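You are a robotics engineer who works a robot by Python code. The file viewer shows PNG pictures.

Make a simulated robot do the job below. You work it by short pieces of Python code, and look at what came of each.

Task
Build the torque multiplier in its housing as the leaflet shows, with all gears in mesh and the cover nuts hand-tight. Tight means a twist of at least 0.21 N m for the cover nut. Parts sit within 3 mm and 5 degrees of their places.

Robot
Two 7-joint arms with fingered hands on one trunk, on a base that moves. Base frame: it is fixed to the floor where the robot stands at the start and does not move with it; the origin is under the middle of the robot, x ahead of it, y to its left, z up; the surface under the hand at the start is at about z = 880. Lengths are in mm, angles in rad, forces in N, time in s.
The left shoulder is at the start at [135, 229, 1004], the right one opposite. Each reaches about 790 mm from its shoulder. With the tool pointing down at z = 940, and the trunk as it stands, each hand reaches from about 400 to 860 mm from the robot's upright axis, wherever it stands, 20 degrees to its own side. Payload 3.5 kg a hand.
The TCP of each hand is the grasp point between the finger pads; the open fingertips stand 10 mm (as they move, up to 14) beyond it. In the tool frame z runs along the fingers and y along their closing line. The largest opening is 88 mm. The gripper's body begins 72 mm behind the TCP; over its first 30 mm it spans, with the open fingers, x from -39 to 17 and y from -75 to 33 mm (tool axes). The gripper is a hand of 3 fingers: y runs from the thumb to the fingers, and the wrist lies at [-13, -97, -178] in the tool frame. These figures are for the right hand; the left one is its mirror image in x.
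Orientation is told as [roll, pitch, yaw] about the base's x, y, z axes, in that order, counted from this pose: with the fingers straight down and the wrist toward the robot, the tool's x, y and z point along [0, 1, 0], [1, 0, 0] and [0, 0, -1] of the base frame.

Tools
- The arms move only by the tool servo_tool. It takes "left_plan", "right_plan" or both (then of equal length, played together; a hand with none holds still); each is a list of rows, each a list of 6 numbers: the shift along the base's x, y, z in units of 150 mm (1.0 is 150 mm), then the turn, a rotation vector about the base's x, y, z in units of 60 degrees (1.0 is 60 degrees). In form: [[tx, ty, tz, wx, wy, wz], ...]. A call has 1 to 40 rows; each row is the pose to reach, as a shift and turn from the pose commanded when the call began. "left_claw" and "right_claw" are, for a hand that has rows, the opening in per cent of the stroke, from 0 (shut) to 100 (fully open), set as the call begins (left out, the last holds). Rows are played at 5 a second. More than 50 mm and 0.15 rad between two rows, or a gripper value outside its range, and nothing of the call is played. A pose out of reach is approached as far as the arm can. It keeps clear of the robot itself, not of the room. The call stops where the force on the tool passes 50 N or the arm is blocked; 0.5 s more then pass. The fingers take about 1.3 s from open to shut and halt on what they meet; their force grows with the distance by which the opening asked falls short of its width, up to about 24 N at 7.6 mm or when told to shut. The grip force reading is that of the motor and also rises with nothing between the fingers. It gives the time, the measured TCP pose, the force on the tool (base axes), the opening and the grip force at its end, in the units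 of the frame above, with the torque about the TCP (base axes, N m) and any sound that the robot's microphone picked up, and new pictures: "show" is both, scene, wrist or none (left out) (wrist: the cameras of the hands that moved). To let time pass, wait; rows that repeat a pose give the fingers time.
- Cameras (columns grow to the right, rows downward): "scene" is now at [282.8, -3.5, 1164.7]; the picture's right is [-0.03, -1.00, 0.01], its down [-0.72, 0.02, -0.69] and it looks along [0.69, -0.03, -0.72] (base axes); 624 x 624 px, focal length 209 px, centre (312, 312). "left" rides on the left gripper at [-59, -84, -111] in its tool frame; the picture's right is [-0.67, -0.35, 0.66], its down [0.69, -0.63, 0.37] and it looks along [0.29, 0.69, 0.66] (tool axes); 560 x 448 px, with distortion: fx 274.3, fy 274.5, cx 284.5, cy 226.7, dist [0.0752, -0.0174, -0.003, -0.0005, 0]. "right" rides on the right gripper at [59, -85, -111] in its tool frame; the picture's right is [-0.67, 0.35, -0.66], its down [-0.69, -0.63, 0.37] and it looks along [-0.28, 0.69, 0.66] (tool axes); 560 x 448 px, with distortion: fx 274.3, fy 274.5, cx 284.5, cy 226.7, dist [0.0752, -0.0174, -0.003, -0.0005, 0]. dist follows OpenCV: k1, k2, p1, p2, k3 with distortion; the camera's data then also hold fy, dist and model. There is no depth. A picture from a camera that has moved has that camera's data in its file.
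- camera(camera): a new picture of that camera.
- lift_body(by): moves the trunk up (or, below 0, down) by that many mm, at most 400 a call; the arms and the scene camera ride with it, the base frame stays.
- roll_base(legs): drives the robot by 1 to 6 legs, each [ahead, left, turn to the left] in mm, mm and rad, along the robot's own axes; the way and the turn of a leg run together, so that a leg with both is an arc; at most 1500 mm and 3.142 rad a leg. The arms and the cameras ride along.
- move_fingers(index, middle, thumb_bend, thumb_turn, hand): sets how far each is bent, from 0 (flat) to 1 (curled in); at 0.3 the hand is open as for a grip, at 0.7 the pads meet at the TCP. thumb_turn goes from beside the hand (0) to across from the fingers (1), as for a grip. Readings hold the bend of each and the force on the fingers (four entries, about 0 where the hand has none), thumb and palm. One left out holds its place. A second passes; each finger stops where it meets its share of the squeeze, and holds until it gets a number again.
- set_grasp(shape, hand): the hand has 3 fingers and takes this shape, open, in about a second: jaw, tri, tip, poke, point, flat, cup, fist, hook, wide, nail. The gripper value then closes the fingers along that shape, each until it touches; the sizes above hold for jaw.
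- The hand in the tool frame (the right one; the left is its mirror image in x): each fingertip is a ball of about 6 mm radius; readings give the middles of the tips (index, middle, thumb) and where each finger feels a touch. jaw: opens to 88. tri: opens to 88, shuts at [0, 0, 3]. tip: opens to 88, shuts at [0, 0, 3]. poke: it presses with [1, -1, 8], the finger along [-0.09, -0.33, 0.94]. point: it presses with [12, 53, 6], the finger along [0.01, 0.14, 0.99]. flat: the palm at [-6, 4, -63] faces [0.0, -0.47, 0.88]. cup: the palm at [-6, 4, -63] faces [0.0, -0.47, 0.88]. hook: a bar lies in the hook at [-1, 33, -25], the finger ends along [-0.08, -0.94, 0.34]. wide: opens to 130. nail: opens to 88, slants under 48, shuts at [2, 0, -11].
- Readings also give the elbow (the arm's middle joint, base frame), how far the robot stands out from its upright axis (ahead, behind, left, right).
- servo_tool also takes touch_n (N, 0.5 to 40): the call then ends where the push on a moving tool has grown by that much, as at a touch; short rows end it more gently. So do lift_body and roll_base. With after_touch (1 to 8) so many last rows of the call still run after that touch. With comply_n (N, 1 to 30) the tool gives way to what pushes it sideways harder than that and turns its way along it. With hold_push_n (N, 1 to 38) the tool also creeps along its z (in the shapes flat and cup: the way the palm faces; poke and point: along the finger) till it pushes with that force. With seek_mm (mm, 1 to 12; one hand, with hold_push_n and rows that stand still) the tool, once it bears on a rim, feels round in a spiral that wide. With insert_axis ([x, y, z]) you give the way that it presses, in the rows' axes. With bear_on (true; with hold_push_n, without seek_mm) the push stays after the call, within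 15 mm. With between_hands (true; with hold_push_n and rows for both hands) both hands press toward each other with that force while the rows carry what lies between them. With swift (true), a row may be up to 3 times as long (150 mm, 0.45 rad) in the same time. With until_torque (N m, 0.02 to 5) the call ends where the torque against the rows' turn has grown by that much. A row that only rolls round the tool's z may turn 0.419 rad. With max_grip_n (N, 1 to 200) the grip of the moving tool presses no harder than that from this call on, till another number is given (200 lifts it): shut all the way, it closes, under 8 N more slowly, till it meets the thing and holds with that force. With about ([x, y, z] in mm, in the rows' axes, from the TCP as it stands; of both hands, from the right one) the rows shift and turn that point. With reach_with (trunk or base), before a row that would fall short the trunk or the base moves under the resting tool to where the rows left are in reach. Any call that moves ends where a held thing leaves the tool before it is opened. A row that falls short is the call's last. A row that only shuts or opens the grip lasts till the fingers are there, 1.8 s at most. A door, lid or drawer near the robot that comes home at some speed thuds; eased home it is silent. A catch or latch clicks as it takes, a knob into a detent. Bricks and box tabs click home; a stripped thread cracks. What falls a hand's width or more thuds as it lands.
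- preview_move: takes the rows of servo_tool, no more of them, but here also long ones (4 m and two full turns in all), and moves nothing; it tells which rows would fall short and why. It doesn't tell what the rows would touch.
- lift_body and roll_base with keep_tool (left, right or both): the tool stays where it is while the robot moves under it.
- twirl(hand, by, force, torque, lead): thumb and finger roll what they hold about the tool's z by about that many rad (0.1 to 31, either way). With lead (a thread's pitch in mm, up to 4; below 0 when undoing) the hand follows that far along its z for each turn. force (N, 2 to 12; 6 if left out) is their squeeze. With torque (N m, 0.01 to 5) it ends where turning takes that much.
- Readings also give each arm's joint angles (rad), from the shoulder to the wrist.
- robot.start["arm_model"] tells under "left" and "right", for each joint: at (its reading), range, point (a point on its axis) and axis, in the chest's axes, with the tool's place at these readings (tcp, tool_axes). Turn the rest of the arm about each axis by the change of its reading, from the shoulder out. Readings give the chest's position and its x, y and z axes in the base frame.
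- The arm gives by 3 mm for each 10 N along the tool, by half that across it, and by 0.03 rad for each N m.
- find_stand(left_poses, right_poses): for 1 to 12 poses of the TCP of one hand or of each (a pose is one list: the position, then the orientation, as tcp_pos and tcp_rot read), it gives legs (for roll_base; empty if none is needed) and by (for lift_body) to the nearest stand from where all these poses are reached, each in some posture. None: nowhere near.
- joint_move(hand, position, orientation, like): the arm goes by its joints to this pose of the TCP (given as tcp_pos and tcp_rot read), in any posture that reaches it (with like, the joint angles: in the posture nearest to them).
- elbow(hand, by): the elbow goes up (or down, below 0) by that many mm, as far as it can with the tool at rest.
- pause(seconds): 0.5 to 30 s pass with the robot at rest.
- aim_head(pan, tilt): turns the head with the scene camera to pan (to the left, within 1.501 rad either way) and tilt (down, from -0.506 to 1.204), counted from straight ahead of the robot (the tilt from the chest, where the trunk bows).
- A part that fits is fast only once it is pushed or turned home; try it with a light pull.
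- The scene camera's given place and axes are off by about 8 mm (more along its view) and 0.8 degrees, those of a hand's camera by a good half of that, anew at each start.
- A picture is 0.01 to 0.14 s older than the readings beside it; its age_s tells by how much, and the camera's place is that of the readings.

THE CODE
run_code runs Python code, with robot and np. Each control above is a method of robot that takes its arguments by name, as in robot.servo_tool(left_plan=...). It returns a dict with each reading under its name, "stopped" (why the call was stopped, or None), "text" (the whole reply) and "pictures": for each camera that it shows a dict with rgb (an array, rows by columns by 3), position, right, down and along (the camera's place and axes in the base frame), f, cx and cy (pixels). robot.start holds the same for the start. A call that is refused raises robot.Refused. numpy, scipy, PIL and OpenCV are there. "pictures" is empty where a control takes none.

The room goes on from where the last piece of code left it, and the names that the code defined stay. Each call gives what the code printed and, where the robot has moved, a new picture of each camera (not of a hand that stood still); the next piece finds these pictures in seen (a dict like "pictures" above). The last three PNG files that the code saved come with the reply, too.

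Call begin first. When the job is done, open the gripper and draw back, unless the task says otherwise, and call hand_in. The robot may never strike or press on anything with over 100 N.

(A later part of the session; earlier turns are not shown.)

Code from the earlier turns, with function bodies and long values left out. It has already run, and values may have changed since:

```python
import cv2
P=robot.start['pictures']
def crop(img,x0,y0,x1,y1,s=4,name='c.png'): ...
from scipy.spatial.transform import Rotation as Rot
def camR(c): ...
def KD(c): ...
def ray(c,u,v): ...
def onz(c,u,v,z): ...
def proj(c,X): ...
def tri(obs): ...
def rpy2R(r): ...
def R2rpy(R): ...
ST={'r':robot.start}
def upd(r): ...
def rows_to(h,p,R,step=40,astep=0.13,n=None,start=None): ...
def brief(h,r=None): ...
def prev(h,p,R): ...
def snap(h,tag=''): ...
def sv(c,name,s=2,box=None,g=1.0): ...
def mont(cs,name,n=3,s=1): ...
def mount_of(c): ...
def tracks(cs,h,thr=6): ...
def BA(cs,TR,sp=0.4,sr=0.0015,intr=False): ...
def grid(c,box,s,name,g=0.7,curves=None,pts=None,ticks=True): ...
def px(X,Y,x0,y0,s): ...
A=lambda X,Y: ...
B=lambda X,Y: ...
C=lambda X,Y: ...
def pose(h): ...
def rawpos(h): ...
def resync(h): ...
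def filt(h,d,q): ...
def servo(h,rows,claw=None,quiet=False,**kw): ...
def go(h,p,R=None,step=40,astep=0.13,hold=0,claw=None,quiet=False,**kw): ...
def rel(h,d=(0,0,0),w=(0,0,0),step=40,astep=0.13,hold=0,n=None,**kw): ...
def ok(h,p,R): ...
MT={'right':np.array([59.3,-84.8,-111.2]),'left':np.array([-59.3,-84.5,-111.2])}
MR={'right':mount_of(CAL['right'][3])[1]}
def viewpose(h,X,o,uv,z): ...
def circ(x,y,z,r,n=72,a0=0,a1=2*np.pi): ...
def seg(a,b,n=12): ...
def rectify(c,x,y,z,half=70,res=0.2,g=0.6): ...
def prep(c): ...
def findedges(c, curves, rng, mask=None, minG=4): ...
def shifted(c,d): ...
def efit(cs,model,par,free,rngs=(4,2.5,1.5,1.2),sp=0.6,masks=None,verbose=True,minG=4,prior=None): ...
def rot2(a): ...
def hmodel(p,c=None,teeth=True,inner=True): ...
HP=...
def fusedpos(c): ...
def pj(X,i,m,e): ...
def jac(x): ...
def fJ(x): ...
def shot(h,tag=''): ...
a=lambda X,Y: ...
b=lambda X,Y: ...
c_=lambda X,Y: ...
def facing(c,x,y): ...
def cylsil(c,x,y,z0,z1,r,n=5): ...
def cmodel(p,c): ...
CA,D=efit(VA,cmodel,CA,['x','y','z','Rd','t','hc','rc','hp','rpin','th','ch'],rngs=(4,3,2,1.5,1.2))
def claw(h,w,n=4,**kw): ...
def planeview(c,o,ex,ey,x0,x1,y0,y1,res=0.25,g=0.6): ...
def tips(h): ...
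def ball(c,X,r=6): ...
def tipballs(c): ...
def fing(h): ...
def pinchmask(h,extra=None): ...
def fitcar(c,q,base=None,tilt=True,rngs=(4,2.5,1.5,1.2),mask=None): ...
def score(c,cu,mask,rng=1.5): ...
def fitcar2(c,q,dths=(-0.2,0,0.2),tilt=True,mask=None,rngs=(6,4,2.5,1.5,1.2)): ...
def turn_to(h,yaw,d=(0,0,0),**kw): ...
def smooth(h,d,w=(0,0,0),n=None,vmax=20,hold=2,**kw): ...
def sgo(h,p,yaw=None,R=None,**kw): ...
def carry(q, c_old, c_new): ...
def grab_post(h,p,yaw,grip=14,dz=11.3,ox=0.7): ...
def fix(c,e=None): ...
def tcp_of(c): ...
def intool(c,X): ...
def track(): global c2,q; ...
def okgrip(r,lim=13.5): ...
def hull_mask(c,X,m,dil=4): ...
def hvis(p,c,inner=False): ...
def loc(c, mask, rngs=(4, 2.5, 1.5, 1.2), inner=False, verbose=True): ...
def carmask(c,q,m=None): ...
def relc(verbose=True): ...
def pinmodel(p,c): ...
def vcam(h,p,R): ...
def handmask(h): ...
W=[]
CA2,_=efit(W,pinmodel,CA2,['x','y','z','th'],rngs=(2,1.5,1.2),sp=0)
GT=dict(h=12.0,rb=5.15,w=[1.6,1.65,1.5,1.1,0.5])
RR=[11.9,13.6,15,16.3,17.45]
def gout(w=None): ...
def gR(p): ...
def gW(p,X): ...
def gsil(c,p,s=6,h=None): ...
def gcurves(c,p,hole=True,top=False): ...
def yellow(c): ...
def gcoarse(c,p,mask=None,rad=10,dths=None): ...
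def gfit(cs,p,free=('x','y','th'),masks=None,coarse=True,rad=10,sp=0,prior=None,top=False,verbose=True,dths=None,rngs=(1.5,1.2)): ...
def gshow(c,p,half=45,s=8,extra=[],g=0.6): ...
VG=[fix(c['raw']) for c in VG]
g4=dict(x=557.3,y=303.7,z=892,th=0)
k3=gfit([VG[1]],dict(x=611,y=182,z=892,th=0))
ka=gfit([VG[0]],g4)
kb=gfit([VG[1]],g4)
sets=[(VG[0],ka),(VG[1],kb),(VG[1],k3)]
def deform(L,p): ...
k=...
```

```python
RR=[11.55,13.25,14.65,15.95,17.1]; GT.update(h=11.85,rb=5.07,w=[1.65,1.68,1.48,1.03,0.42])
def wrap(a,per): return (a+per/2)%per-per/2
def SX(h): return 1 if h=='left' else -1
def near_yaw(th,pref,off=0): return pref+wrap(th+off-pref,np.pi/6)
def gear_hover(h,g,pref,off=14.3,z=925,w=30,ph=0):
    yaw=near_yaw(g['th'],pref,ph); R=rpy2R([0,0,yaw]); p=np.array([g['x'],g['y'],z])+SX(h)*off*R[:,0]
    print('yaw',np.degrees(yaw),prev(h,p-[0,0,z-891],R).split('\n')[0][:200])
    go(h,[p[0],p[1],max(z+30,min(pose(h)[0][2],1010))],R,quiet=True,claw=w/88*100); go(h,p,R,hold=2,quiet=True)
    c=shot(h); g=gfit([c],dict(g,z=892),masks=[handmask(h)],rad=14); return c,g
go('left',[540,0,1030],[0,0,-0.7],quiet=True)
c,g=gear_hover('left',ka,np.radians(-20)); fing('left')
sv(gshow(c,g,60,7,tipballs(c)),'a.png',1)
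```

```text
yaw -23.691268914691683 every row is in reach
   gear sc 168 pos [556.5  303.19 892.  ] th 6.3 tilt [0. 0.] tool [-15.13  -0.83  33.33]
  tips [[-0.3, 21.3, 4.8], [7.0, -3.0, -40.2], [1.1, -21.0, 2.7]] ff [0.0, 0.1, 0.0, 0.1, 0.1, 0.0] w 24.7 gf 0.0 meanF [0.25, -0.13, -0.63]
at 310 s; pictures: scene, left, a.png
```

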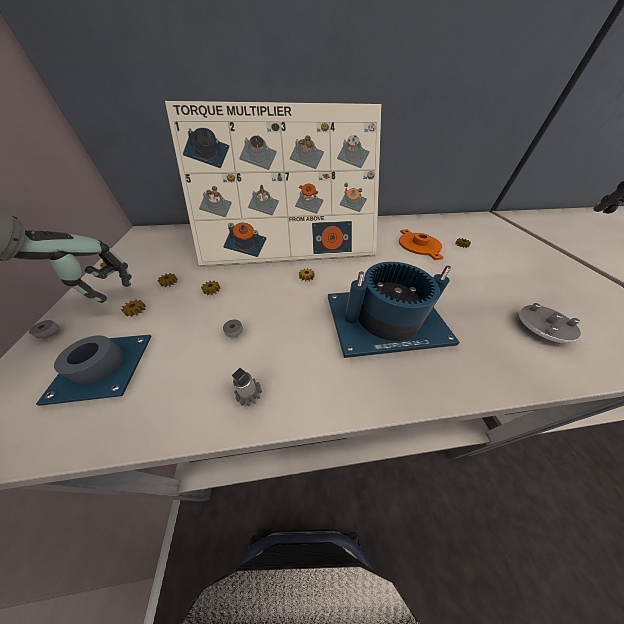

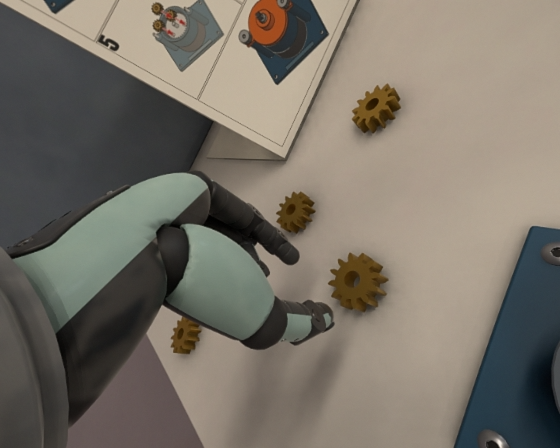

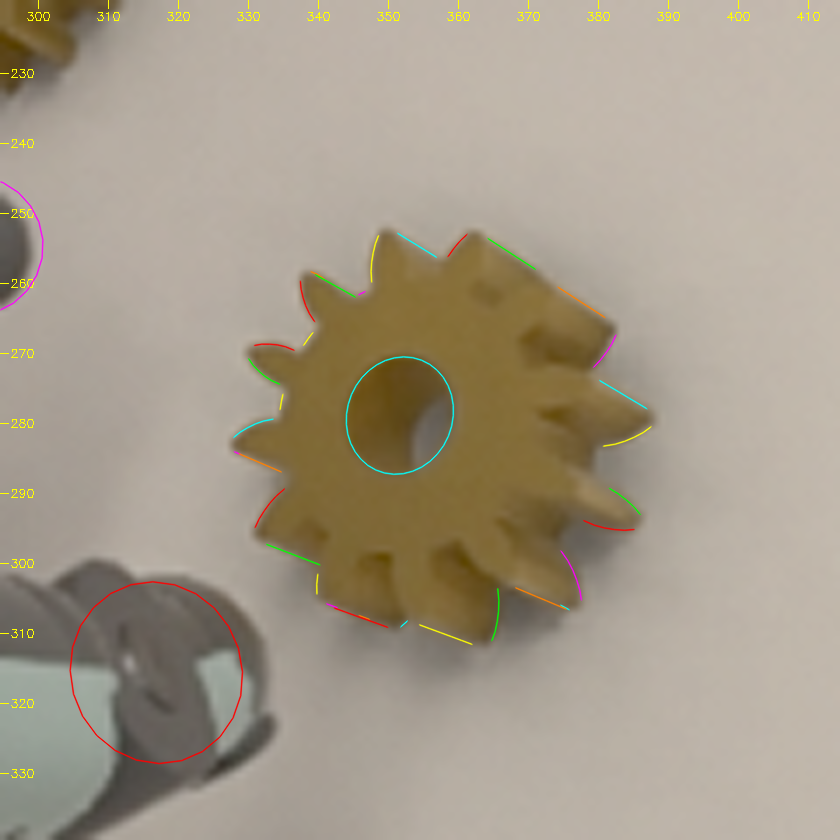

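```python
def gmask(h):
    m=np.full((448,560),255,np.uint8)
    poly=np.array([(0,240),(120,180),(200,165),(275,205),(300,245),(308,262),(300,275),(290,280),(322,290),(333,305),(328,322),(290,340),(255,348),(170,315),(100,448),(0,448)])
    if h=='right': poly=np.c_[569-poly[:,0]+2,poly[:,1]-4]; poly[poly[:,1]>440,1]=448
    cv2.fillPoly(m,[poly.astype(np.int32)],0); return m
def gear_grab(h,c,g,off=14.3,grip=8,zt=891.6,ph=0):
    R=c['R']; yaw=near_yaw(g['th'],R2rpy(R)[2],ph); Rn=rpy2R([0,0,yaw])
    tg=lambda g:np.array([g['x'],g['y'],zt])+SX(h)*off*Rn[:,0]
    d=tg(g)-c['p']; turn_to(h,yaw,[d[0],d[1],0],hold=1,quiet=True); rel(h,[0,0,d[2]+2],step=8,touch_n=3,hold=2,quiet=True)
    c=shot(h); g=gfit([c],g,('x','y','z','th'),masks=[gmask(h)],rad=5,dths=[0],prior={'z':(892,0.5)}); d=tg(g)-c['p']+[0,0,g['z']-892]
    rel(h,d,hold=2,quiet=True,touch_n=3); fing(h)
    claw(h,0,10,max_grip_n=grip); fing(h)
    c=shot(h); g=gfit([c],g,('x','y','z','th'),masks=[gmask(h)],rad=5,dths=np.radians([-6,-3,0,3,6]),prior={'z':(892,0.5)})
    return c,g
ALL=('x','y','z','th','tx','ty')
def gtrack(c,g,mask=None,coarse=True,**kw):
    h=c['hand']; c3=shot(h); g=gfit([c3],carry(g,c,c3),ALL,masks=[gmask(h) if mask is None else mask],rad=4,dths=np.radians([-3,0,3]),coarse=coarse,rngs=(2.5,1.5,1.2),**kw); return c3,g
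c1,g1=gear_grab('left',c,g)
smooth('left',[0,0,10],n=4,hold=4,quiet=True); fing('left'); c,g=gtrack(c1,g1)
upd(robot.pause(seconds=2)); c,g=gtrack(c,g)
mont([gshow(c1,g1,55,7),gshow(c,g,55,7)],'m.png',2)
```

```text
gear sc 111 pos [556.44 303.55 892.12] th 6.2 tilt [0. 0.] tool [-13.49   0.22   2.34]
  tips [[-0.3, 21.3, 4.8], [7.0, -3.0, -40.2], [1.1, -21.0, 2.7]] ff [0.1, 0.0, 0.1, 0.0, 0.0, 0.0] w 24.7 gf 0.1 meanF [-0.14, 0.14, -0.14]
left t 314.5 pos [561.6, 317.0, 892.3] rot [-0.001, -0.003, -0.412] F [0.1, -0.1, 0.9] M [-0.01, 0.0, 0.01] w 0.2 gf 1.4 stop stopped in row 6 (left hand): the held thing left the tool; the commanded pose is now the measured one
  tips [[-1.2, 5.7, 4.4], [7.0, -3.0, -40.2], [0.2, -7.1, 1.9]] ff [0.0, 0.1, 0.0, 0.1, 0.1, 0.0] w 0.2 gf 1.4 meanF [0.07, 0.07, 0.24]
   gear sc 29 pos [555.36 300.02 891.75] th 14.8 tilt [0. 0.] tool [-18.65   0.7   -0.35]
  tips [[-1.5, 2.1, 3.2], [6.6, -3.4, -43.2], [2.0, -5.9, 3.3]] ff [0.1, 0.0, 0.1, 0.1, 0.0, 0.1] w 0.2 gf 8.6 meanF [-0.1, -0.04, 0.25]
   gear sc 32 pos [547.4  299.62 908.1 ] th 14.2 tilt [1.93 3.1 ] tool [-21.59  -6.44  -6.03]
   gear sc 39 pos [538.9  300.31 916.78] th 20.7 tilt [ 6.86 26.16] tool [-24.37 -14.47 -14.74]
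at 322 s; pictures: scene, left, m.png
```

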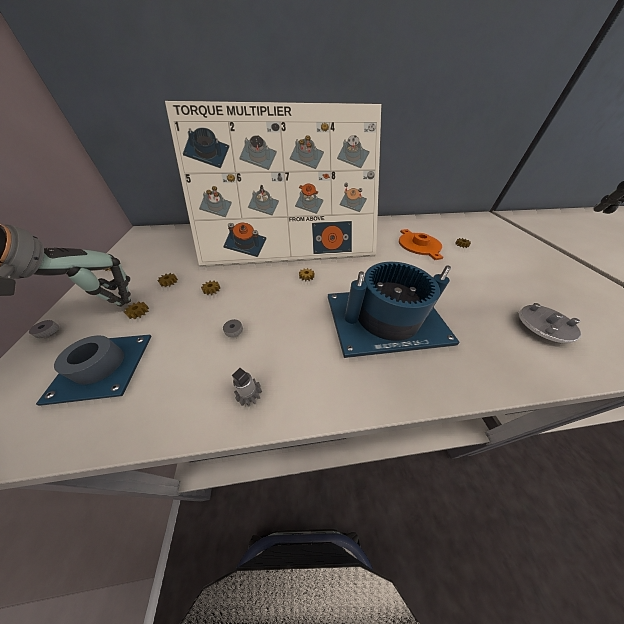

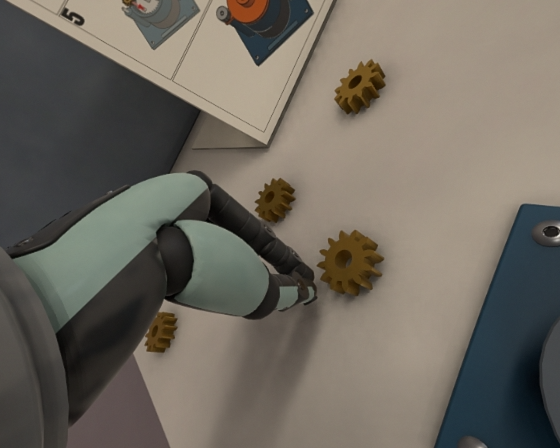

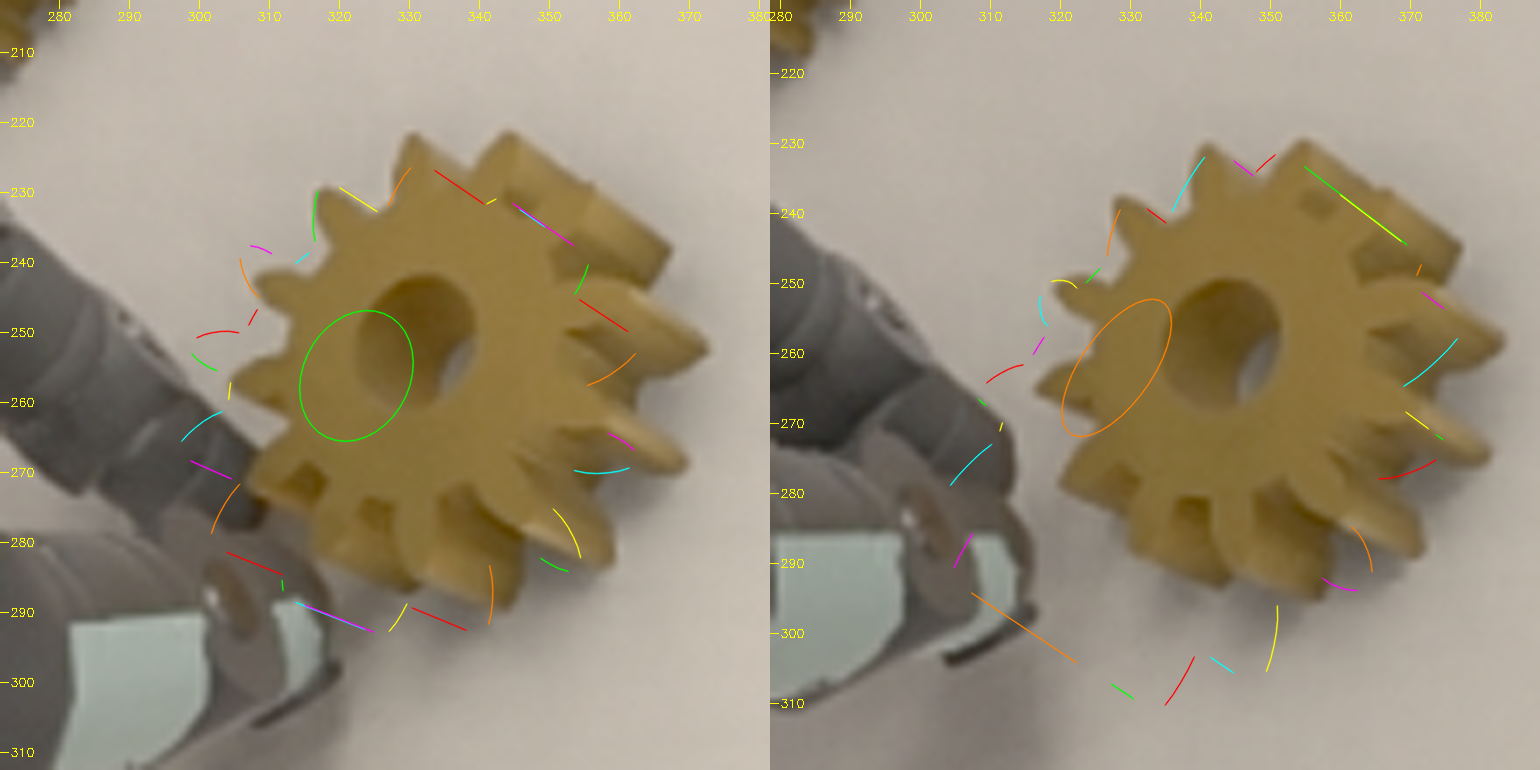

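```python
claw('left',34,7); rel('left',[0,0,22],quiet=True,hold=1)
c=shot('left'); g=gfit([c],dict(x=553,y=294,z=892,th=0),masks=[handmask('left')],rad=14)
def gear_grab(h,c,g,off=10.0,grip=6,zt=891.6,ph=np.pi/12,wclose=18):
    R=c['R']; yaw=near_yaw(g['th'],R2rpy(R)[2],ph); Rn=rpy2R([0,0,yaw])
    tg=lambda g:np.array([g['x'],g['y'],zt])+SX(h)*off*Rn[:,0]
    d=tg(g)-c['p']; turn_to(h,yaw,[d[0],d[1],0],hold=1,quiet=True); rel(h,[0,0,d[2]+2],step=8,touch_n=3,hold=2,quiet=True)
    c=shot(h); g=gfit([c],g,('x','y','z','th'),masks=[gmask(h)],rad=5,dths=[0],prior={'z':(892,0.5)}); d=tg(g)-c['p']+[0,0,g['z']-892]
    rel(h,d,hold=2,quiet=True,touch_n=3); fing(h)
    c=shot(h); g=gfit([c],g,('x','y','z','th'),masks=[gmask(h)],rad=5,dths=[0],prior={'z':(892,0.5)}); globals()['PRE']=(c,g,tipballs(c))
    claw(h,wclose,10,max_grip_n=grip); fing(h)
    c=shot(h); g=gfit([c],g,('x','y','z','th'),masks=[gmask(h)],rad=12,prior={'z':(892,0.5)})
    return c,g
c1,g1=gear_grab('left',c,g)
mont([gshow(PRE[0],PRE[1],55,7,PRE[2]),gshow(c1,g1,55,7,tipballs(c1))],'m.png',2)
```

```text
gear sc 168 pos [550.77 294.97 892.  ] th 6.9 tilt [0. 0.] tool [-23.71  -1.76  30.67]
   gear sc 95 pos [551.51 295.75 891.92] th 6.9 tilt [0. 0.] tool [-10.56  -0.05   2.72]
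  tips [[0.3, 22.5, 3.8], [7.2, -3.4, -40.7], [0.9, -23.6, 3.4]] ff [0.1, 0.1, 0.1, 0.0, 0.0, 0.0] w 31.4 gf 0.0 meanF [-0.12, 0.3, 0.35]
   gear sc 83 pos [551.62 294.55 892.03] th 7.1 tilt [0. 0.] tool [-9.96  0.34 -0.7 ]
  tips [[-0.4, 15.8, 3.4], [6.9, -3.4, -44.8], [0.5, -18.5, 2.9]] ff [3.5, 0.0, 0.0, 0.0, 3.2, 0.1] w 20.6 gf 4.0 meanF [0.1, -0.06, -0.04]
   gear sc 84 pos [549.93 294.67 892.01] th 7.5 tilt [0. 0.] tool [-10.88  -0.97  -0.79]
at 331 s; pictures: scene, left, m.png
```

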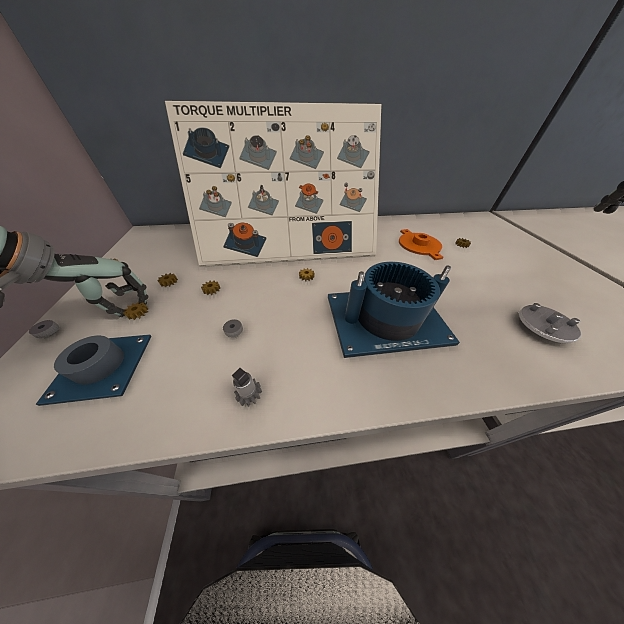

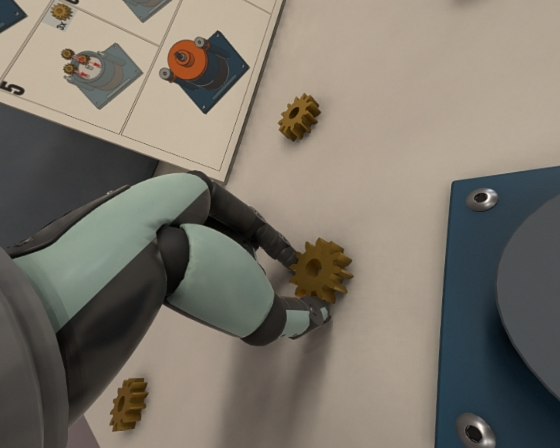

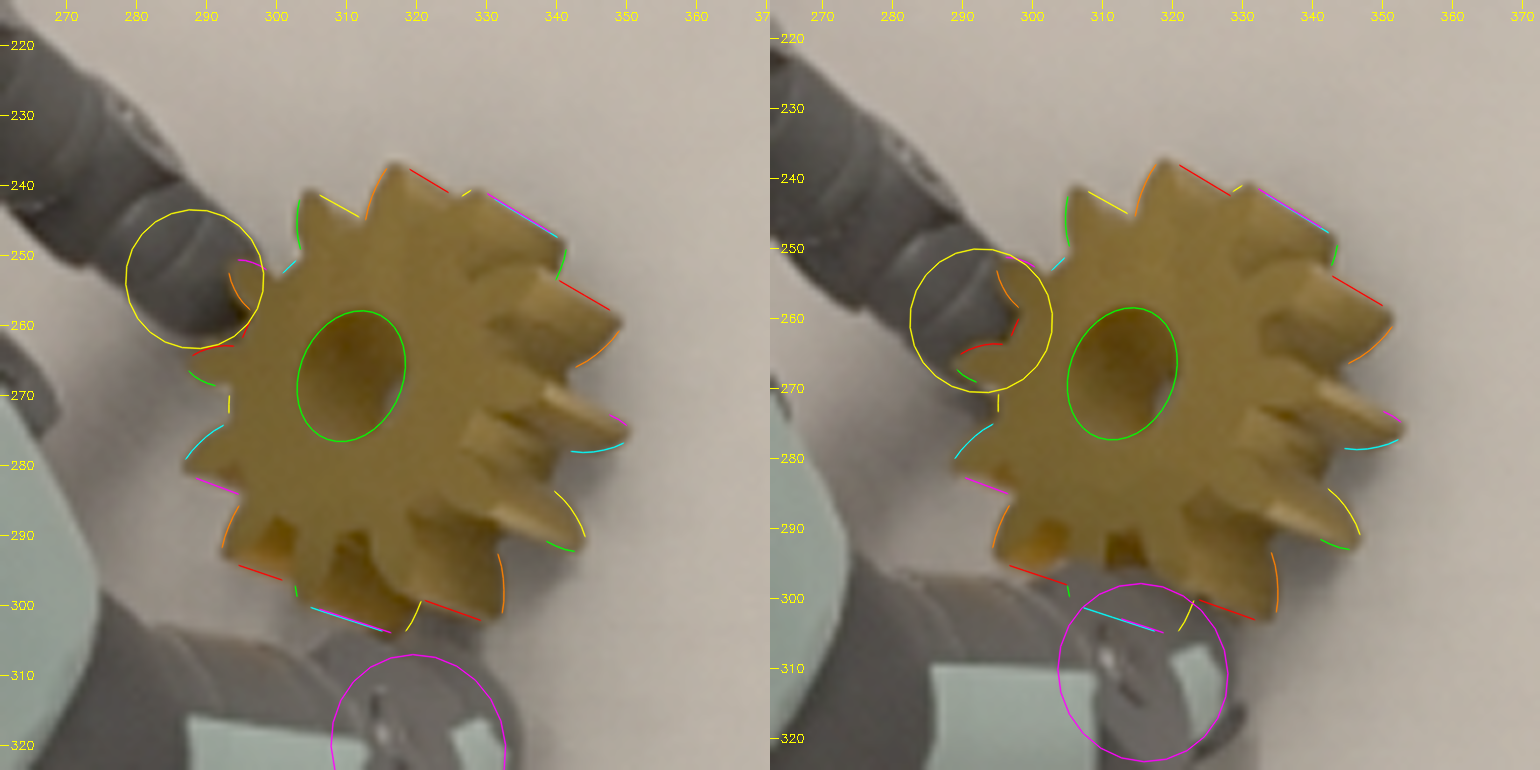

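```python
claw('left',14.5,8,max_grip_n=8); fing('left'); c,g=gtrack(c1,g1)
smooth('left',[0,0,10],n=4,hold=4,quiet=True); fing('left'); c,g=gtrack(c,g)
upd(robot.pause(seconds=2)); fing('left'); c,g=gtrack(c,g)
sv(gshow(c,g,55,7),'a.png',1)
```

```text
tips [[0.2, 15.3, 3.7], [7.0, -2.7, -47.7], [0.0, -16.9, 2.2]] ff [4.6, 0.0, 0.0, 0.0, 4.4, 0.1] w 20.7 gf 4.9 meanF [0.17, 0.13, 0.0]
   gear sc 86 pos [550.38 294.05 892.16] th 8.0 tilt [1.26 1.02] tool [-11.08  -0.2   -0.99]
  tips [[0.2, 15.3, 3.7], [7.0, -2.7, -47.7], [0.0, -16.9, 2.2]] ff [4.4, 0.0, 0.0, 0.0, 4.6, 0.1] w 20.7 gf 4.4 meanF [0.04, -0.15, -0.55]
   gear sc 95 pos [550.25 294.62 900.81] th 7.8 tilt [ 6.45 -2.78] tool [-11.37   0.15   0.66]
  tips [[0.2, 15.3, 3.7], [7.0, -2.7, -47.7], [0.0, -16.9, 2.2]] ff [4.5, 0.0, 0.0, 0.1, 4.3, 0.1] w 20.7 gf 4.4 meanF [-0.14, 0.06, -0.6]
   gear sc 89 pos [550.29 294.67 900.69] th 7.9 tilt [ 6.48 -3.13] tool [-11.35   0.19   0.77]
at 336 s; pictures: scene, left, a.png
```

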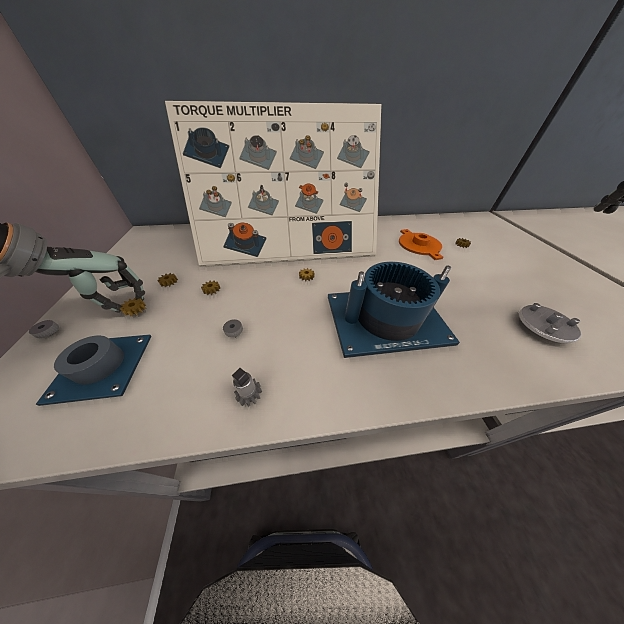

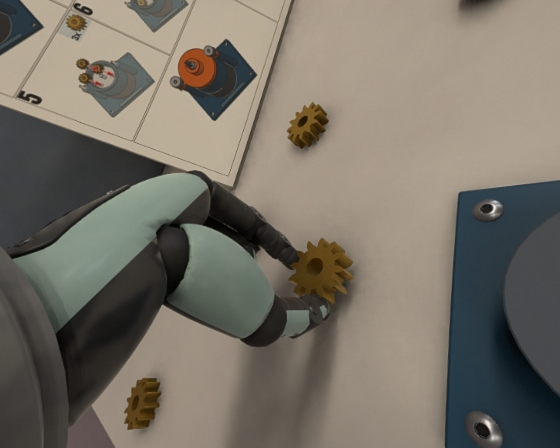

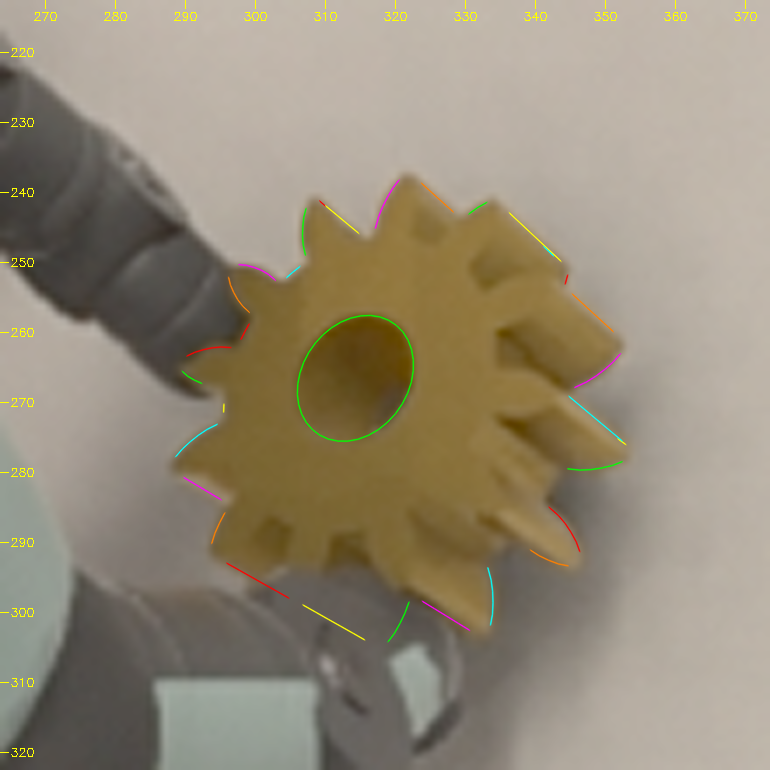

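```python
claw('left',8,8,max_grip_n=9); fing('left'); c,g=gtrack(c,g)
for d in([0,0,12],[20,0,0],[-20,0,-10]):
    r=rel('left',d,n=2,hold=3,quiet=True); fing('left'); c,g=gtrack(c,g)
    if r['stopped']: break
sv(gshow(c,g,55,7),'a.png',1)
```

```text
tips [[-0.6, 15.5, 2.7], [7.4, -1.5, -47.8], [0.1, -16.9, 2.8]] ff [5.0, 0.1, 0.0, 0.0, 4.9, 0.0] w 19.4 gf 5.2 meanF [-0.14, -0.09, -0.59]
   gear sc 100 pos [549.66 295.32 900.56] th 7.2 tilt [ 5.28 -4.41] tool [-11.28  -0.69   0.93]
  tips [[0.5, 15.3, 4.2], [7.1, -3.1, -47.7], [-0.6, -16.4, 3.3]] ff [4.3, 0.0, 0.1, 0.0, 4.2, 0.1] w 18.9 gf 4.2 meanF [0.01, -0.16, -0.32]
   gear sc 88 pos [550.34 294.5  912.43] th 9.0 tilt [ 5.96 -5.  ] tool [-11.16   0.27   1.39]
  tips [[0.5, 15.3, 4.2], [7.6, -3.1, -47.1], [-0.1, -17.1, 2.5]] ff [4.4, 0.1, 0.1, 0.0, 4.2, 0.0] w 18.9 gf 3.8 meanF [0.29, -0.09, -0.53]
   gear sc 93 pos [569.9  295.23 912.  ] th 8.3 tilt [ 5.86 -5.88] tool [-11.16  -0.17   1.41]
  tips [[0.5, 15.3, 4.2], [7.6, -3.1, -47.1], [1.1, -17.1, 1.8]] ff [4.5, 0.0, 0.0, 0.0, 4.5, 0.1] w 20.3 gf 3.8 meanF [-0.2, 0.0, -0.31]
   gear sc 94 pos [550.71 295.33 902.22] th 6.3 tilt [ 8.5  -5.41] tool [-10.59  -0.25   1.61]
at 342 s; pictures: scene, a.png
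```

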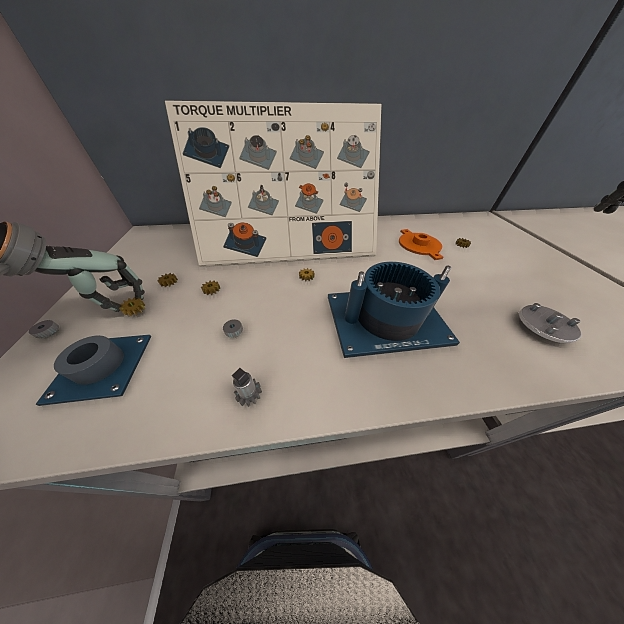

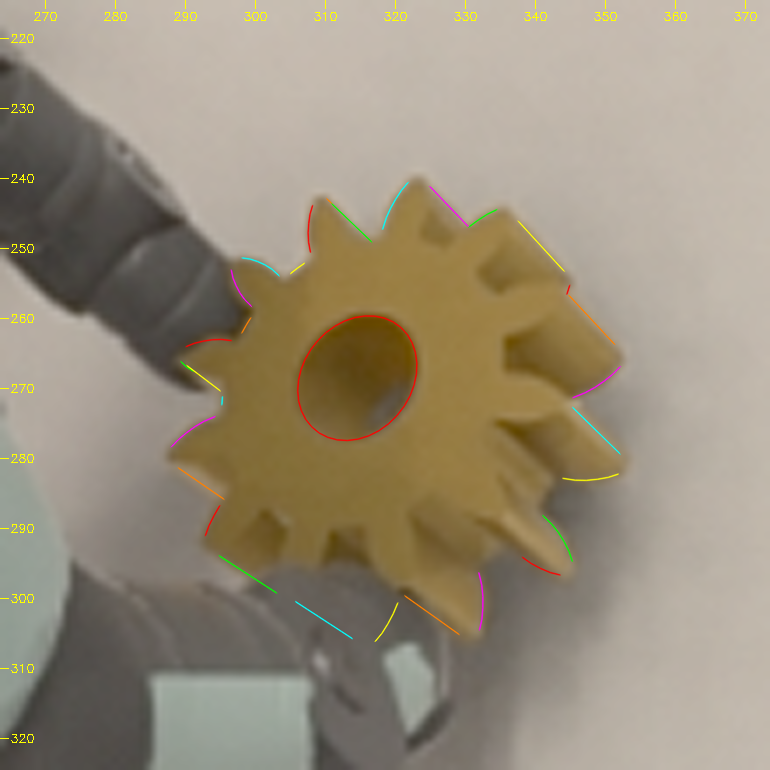

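```python
rel('left',[0,0,-12.0],n=6,hold=2,quiet=True); fing('left'); c,g=gtrack(c,g)
claw('left',0,8,max_grip_n=8); fing('left'); c,g=gtrack(c,g)
smooth('left',[0,0,10],n=4,hold=4,quiet=True); fing('left'); c,g=gtrack(c,g)
for d in([0,0,12],[20,0,0],[-20,0,-10]):
    r=rel('left',d,n=2,hold=3,quiet=True); fing('left'); c,g=gtrack(c,g)
    if r['stopped']: break
sv(gshow(c,g,55,7),'a.png',1)
```

```text
tips [[0.5, 15.3, 4.2], [7.6, -3.1, -47.1], [-0.4, -16.7, 1.5]] ff [4.2, 0.0, 0.1, 0.0, 4.4, 0.0] w 20.1 gf 4.3 meanF [-0.12, 0.34, 0.08]
   gear sc 91 pos [549.79 295.72 891.93] th 7.2 tilt [1.87 0.54] tool [-10.46  -0.39  -0.48]
  tips [[0.5, 15.3, 4.2], [7.1, -3.0, -45.9], [-0.4, -16.7, 1.5]] ff [4.3, 0.0, 0.1, 0.0, 4.3, 0.1] w 20.1 gf 3.5 meanF [0.05, 0.26, 0.06]
   gear sc 87 pos [549.84 295.63 891.9 ] th 7.5 tilt [1.85 0.26] tool [-10.49  -0.32  -0.36]
  tips [[0.5, 15.3, 4.2], [7.1, -3.0, -45.9], [-0.4, -16.7, 1.5]] ff [4.4, 0.0, 0.0, 0.0, 4.2, 0.0] w 20.1 gf 3.5 meanF [-0.42, 0.01, -0.7]
   gear sc 96 pos [550.27 295.03 899.97] th 7.6 tilt [ 8.82 -5.13] tool [-10.91  -0.2    1.46]
  tips [[0.5, 15.3, 4.2], [7.1, -3.0, -45.9], [-0.4, -16.7, 1.5]] ff [4.3, 0.0, 0.1, 0.1, 4.2, 0.0] w 20.1 gf 3.2 meanF [-0.56, -0.24, -0.19]
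   gear sc 92 pos [550.18 294.97 912.52] th 6.9 tilt [ 8.57 -6.43] tool [-10.8   -0.18   1.65]
  tips [[0.1, 15.3, 3.6], [7.3, -3.6, -47.6], [0.8, -18.1, 1.5]] ff [5.0, 0.0, 0.1, 0.0, 4.9, 0.1] w 21.1 gf 4.1 meanF [-0.48, 0.33, -0.69]
   gear sc 93 pos [569.14 294.6  912.02] th 6.4 tilt [ 7.95 -7.21] tool [-10.79  -0.93   1.5 ]
  tips [[0.1, 15.3, 3.6], [7.3, -3.6, -47.6], [0.8, -18.1, 1.5]] ff [5.0, 0.1, 0.0, 0.1, 4.9, 0.1] w 21.1 gf 4.0 meanF [-0.11, -0.09, -0.73]
   gear sc 95 pos [549.2  294.75 901.55] th 7.2 tilt [ 9.04 -7.22] tool [-10.88  -0.97   1.66]
at 350 s; pictures: scene, a.png
```

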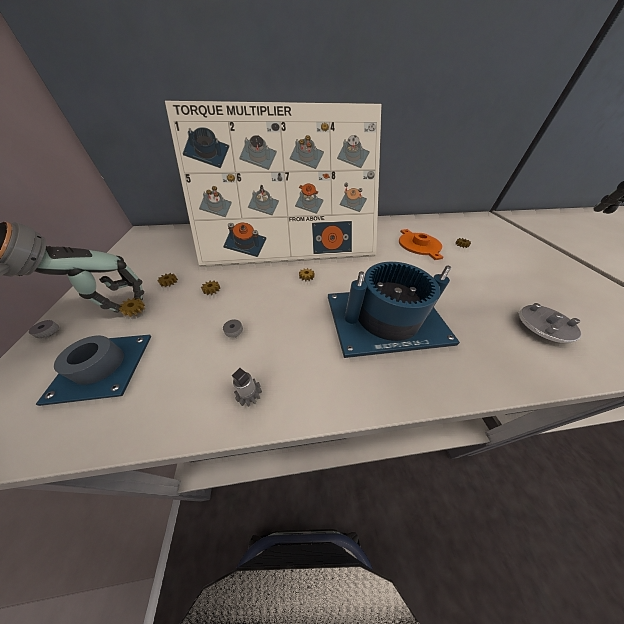

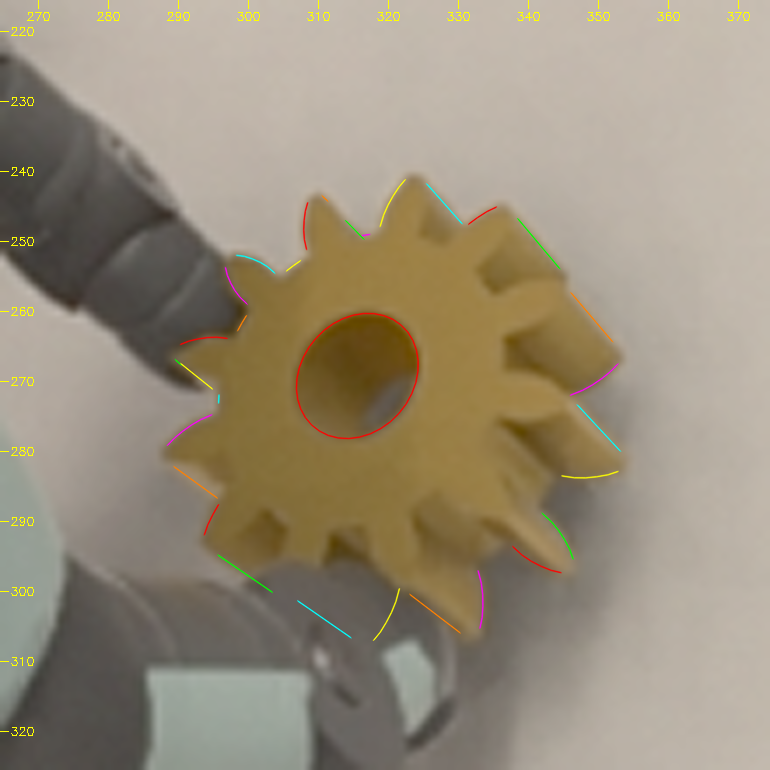

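```python
def setdown(h,c,g):
    rel(h,[0,0,891.8-c['p'][2]],step=2.5,hold=2,quiet=True,touch_n=3); claw(h,34,7); rel(h,[0,0,22],quiet=True,hold=1)
    c=shot(h); g=gfit([c],dict(g,z=892,tx=0,ty=0),masks=[handmask(h)],rad=14); return c,g
def jig(h,c,g):
    smooth(h,[0,0,10],n=4,hold=4,quiet=True); fing(h); c,g=gtrack(c,g)
    for d in([20,0,12],[-20,0,-10]):
        r=rel(h,d,n=2,hold=3,quiet=True); fing(h); c,g=gtrack(c,g)
        if r['stopped']: break
    return c,g
c,g=setdown('left',c,g)
c1,g1=gear_grab('left',c,g,off=9.8,grip=12,wclose=0)
if ST['r']['left_gripper_width']>15: c,g=jig('left',c1,g1)
sv(gshow(c,g,55,7),'a.png',1)
```

```text
gear sc 138 pos [550.2  295.56 892.  ] th 7.4 tilt [0. 0.] tool [-10.32  -0.85  21.99]
   gear sc 84 pos [550.19 295.91 891.92] th 7.1 tilt [0. 0.] tool [-9.63 -0.17  0.74]
  tips [[0.4, 23.0, 3.0], [7.6, -2.9, -40.0], [0.3, -24.0, 2.1]] ff [0.0, 0.0, 0.1, 0.0, 0.0, 0.1] w 34.2 gf 0.0 meanF [0.28, 0.06, 0.1]
   gear sc 83 pos [549.97 296.03 891.84] th 7.2 tilt [0. 0.] tool [-9.71 -0.52  0.19]
  tips [[-0.2, 15.3, 4.0], [6.8, -2.2, -48.9], [-0.2, -17.1, 2.0]] ff [5.4, 0.0, 0.1, 0.0, 5.6, 0.0] w 18.6 gf 5.2 meanF [-0.1, 0.06, 0.22]
   gear sc 90 pos [548.85 295.59 891.9 ] th 8.3 tilt [0. 0.] tool [-10.72  -1.19   0.23]
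  tips [[-0.2, 15.3, 4.0], [6.8, -2.2, -48.9], [-0.2, -17.1, 2.0]] ff [5.3, 0.0, 0.0, 0.0, 5.5, 0.0] w 18.5 gf 5.3 meanF [0.12, -0.09, -0.43]
   gear sc 99 pos [549.05 295.01 900.92] th 8.8 tilt [ 3.33 -3.17] tool [-10.8   -0.74   1.75]
  tips [[-0.2, 15.3, 4.0], [6.8, -2.2, -48.9], [-0.2, -17.1, 2.0]] ff [5.4, 0.1, 0.0, 0.0, 5.5, 0.0] w 18.5 gf 5.5 meanF [0.16, -0.13, -0.21]
   gear sc 94 pos [569.15 294.81 911.84] th 8.0 tilt [ 3.12 -3.87] tool [-10.54  -0.38   2.41]
  tips [[-0.6, 15.0, 3.5], [6.8, -2.2, -48.9], [0.2, -17.2, 2.3]] ff [5.6, 0.0, 0.1, 0.0, 5.5, 0.0] w 20.3 gf 5.7 meanF [0.04, -0.02, -0.86]
   gear sc 97 pos [549.12 295.91 902.98] th 7.8 tilt [ 4.08 -3.45] tool [-10.5   -0.82   1.98]
at 364 s; pictures: scene, a.png
```

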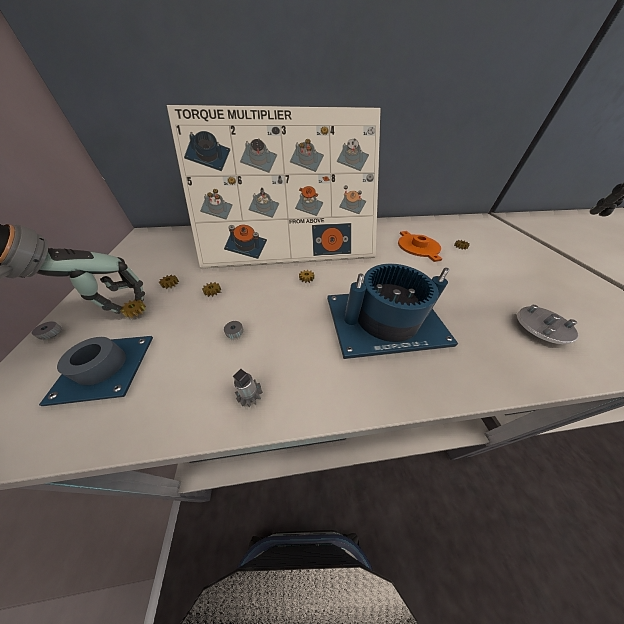

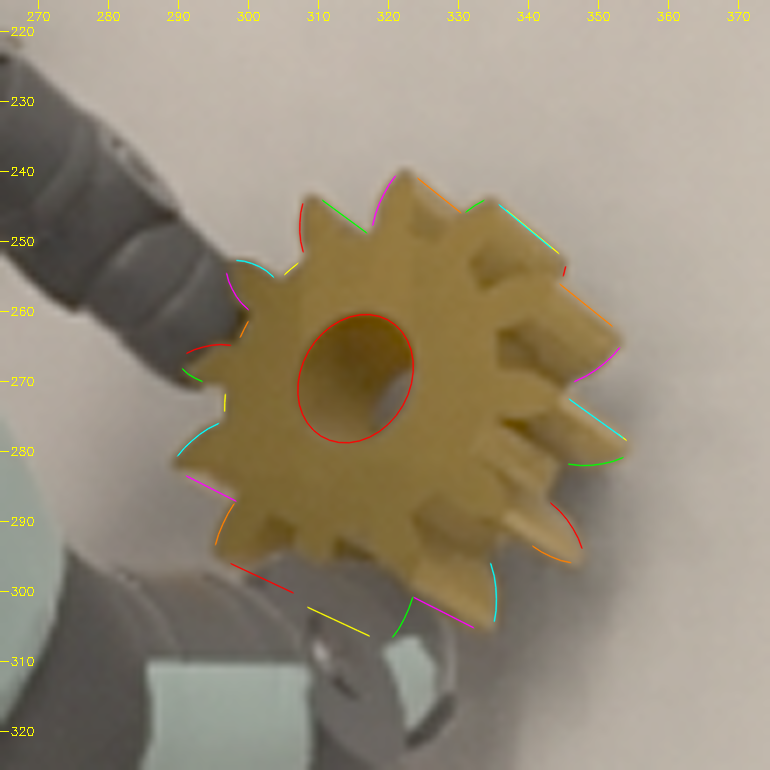

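```python
cL,gL=c,g
upd(robot.set_grasp(shape='tip',hand='right')); claw('right',21,7); resync('right')
go('right',[532,-250,1030],[0,0,np.radians(-43.5)],quiet=True); go('right',[532,-155.2,1010],[0,0,np.radians(-43.5)],quiet=True)
go('right',[532,-155.2,972],[0,0,np.radians(-43.5)],step=15,hold=2)
c=loc(shot('right'),handmask('right')); fing('right')
CA2['z']=932.0
k,_=efit([c],pinmodel,CA2,['x','y','th'],rngs=(2,1.5,1.2),sp=0,masks=[handmask('right')]); print(np.degrees(k['th']))
grid(c,(130,160,370,400),4,'a.png',0.5,pinmodel(k,c)+tipballs(c))
```

```text
right t 373.0 pos [531.5, -155.4, 973.1] rot [0.003, 0.001, -0.758] F [0.3, 0.1, -0.6] M [-0.02, 0.01, 0.02] w 20.6 gf 0.1 stop None
   loc shift [0.19 0.18 0.15] sc 262 tcp [ 532.39 -155.07  972.68]
  tips [[1.0, 16.3, 4.4], [-7.3, -2.7, -38.8], [-0.5, -17.0, 2.0]] ff [0.0, 0.1, 0.0, 0.0, 0.0, 0.0] w 20.6 gf 0.1 meanF [-0.15, -0.23, -0.16]
{'x': 531.89, 'y': -155.503, 'th': -1.277} med 0.296 n [41]
-73.17527494293614
at 373 s; pictures: scene, right, a.png
```

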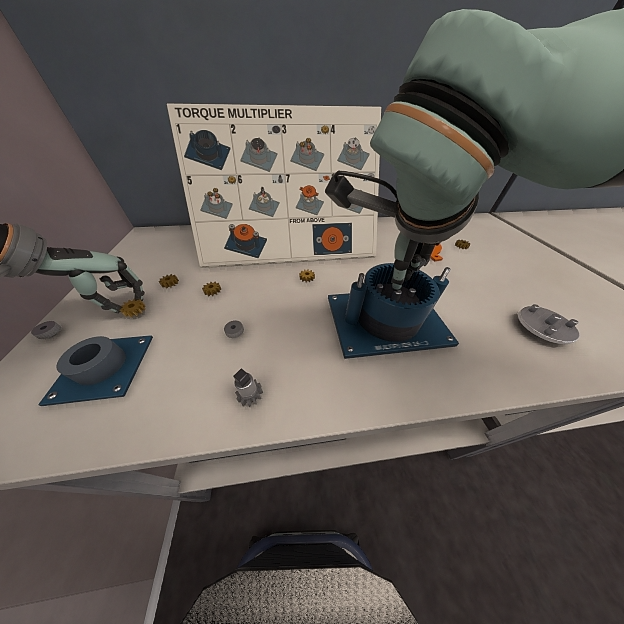

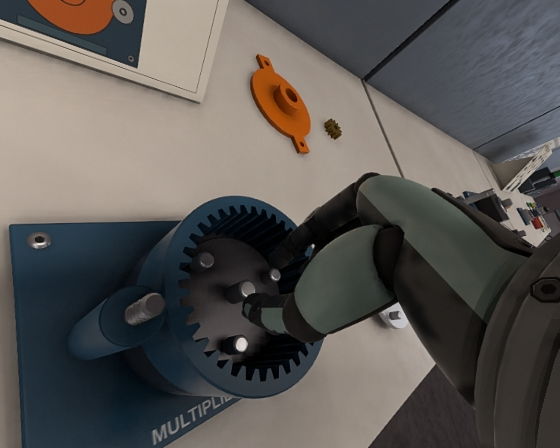

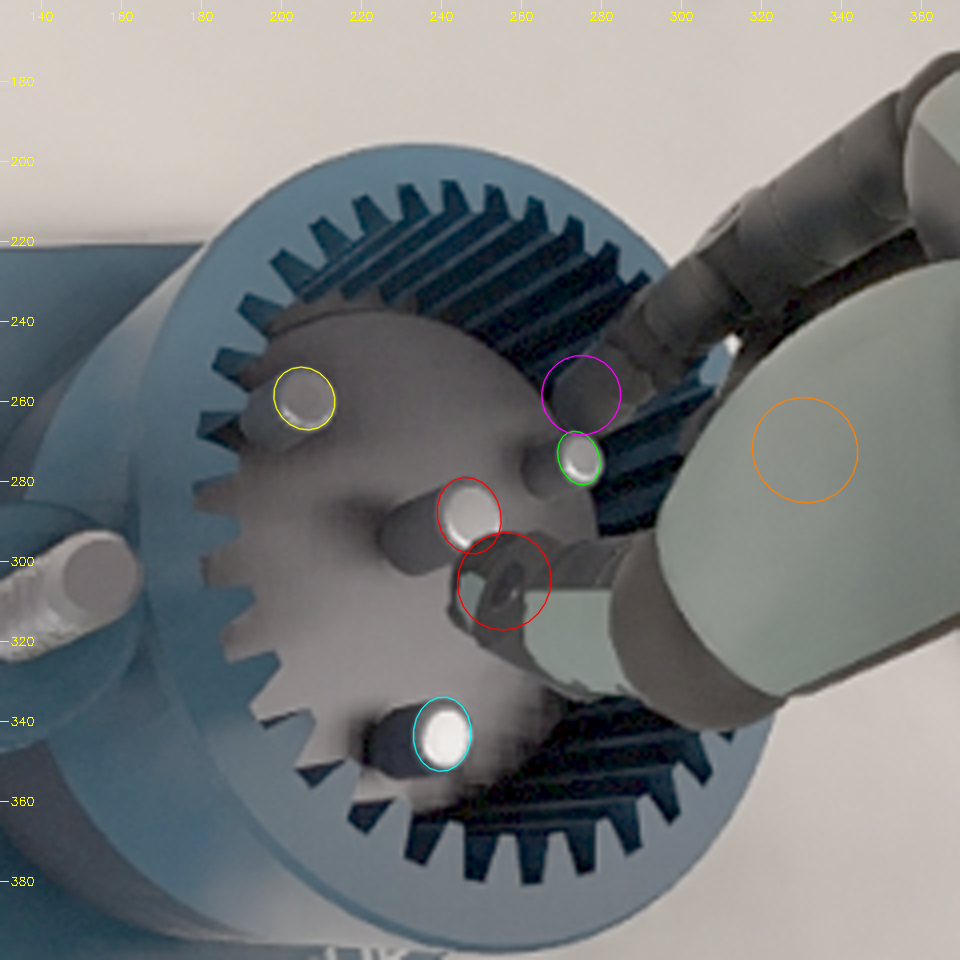

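```python
def pins(c,k,mask,free=('x','y','th'),rngs=(3,2,1.5,1.2)):
    k,_=efit([c],pinmodel,k,list(free),rngs=rngs,sp=0,masks=[mask],verbose=False); print('   carrier',np.round([k['x']-HP['x'],k['y']-HP['y'],k['z']],2),'th',round(np.degrees(k['th']),2)); return k
R=c['R']; tgt=np.array([531.9,-155.3,945.0])-0.6*R[:,0]+0.5*R[:,1]; d=tgt-c['p']
rel('right',[d[0],d[1],0],hold=1,quiet=True); rel('right',[0,0,d[2]],step=6,touch_n=3,hold=2)
c=loc(shot('right'),handmask('right')); d=tgt-c['p']; rel('right',d,hold=2,quiet=True)
claw('right',0,10,max_grip_n=8); fing('right')
rel('right',[0,0,3],n=3,hold=3,quiet=True); fing('right')
rel('right',[0,0,0],[0,0,np.radians(-5.2)],n=4,hold=3,quiet=True); fing('right')
rel('right',[0,0,-3],n=3,hold=3,quiet=True); fing('right')
c=loc(shot('right'),pinchmask('right')); k=pins(c,dict(CA2,th=np.radians(-78)),pinchmask('right'))
grid(c,(130,160,370,400),4,'a.png',0.5,pinmodel(k,c))
```

```text
right t 375.6 pos [532.0, -155.3, 945.9] rot [0.004, 0.004, -0.758] F [-0.8, -1.2, 0.5] M [-0.03, 0.03, 0.0] w 20.6 gf 0.1 stop None
   loc shift [-0.45  0.01 -0.41] sc 263 tcp [ 531.43 -156.3   944.52]
  tips [[1.6, 7.7, 4.5], [-7.9, -2.8, -49.1], [0.4, -10.7, 2.1]] ff [8.5, 0.0, 0.0, 0.0, 7.4, 0.1] w 5.3 gf 8.3 meanF [0.48, -0.58, 0.1]
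  tips [[1.6, 7.7, 4.5], [-7.9, -2.8, -49.1], [0.4, -10.7, 2.1]] ff [7.8, 0.0, 0.1, 0.0, 6.9, 0.1] w 5.4 gf 7.6 meanF [0.93, -0.24, -3.62]
  tips [[1.6, 7.7, 4.5], [-7.9, -2.8, -49.1], [0.4, -10.7, 2.1]] ff [7.3, 0.0, 0.1, 0.0, 7.3, 0.0] w 5.4 gf 8.0 meanF [0.42, -0.04, -4.59]
  tips [[1.6, 7.7, 4.5], [-7.9, -2.8, -49.1], [0.4, -10.7, 2.1]] ff [7.4, 0.0, 0.1, 0.0, 7.7, 0.1] w 5.4 gf 7.8 meanF [-0.3, -0.19, -2.05]
   loc shift [ 0.07 -0.43  0.35] sc 272 tcp [ 532.36 -156.16  945.28]
   carrier [  0.08  -1.21 932.  ] th -79.51
at 383 s; pictures: scene, right, a.png
```

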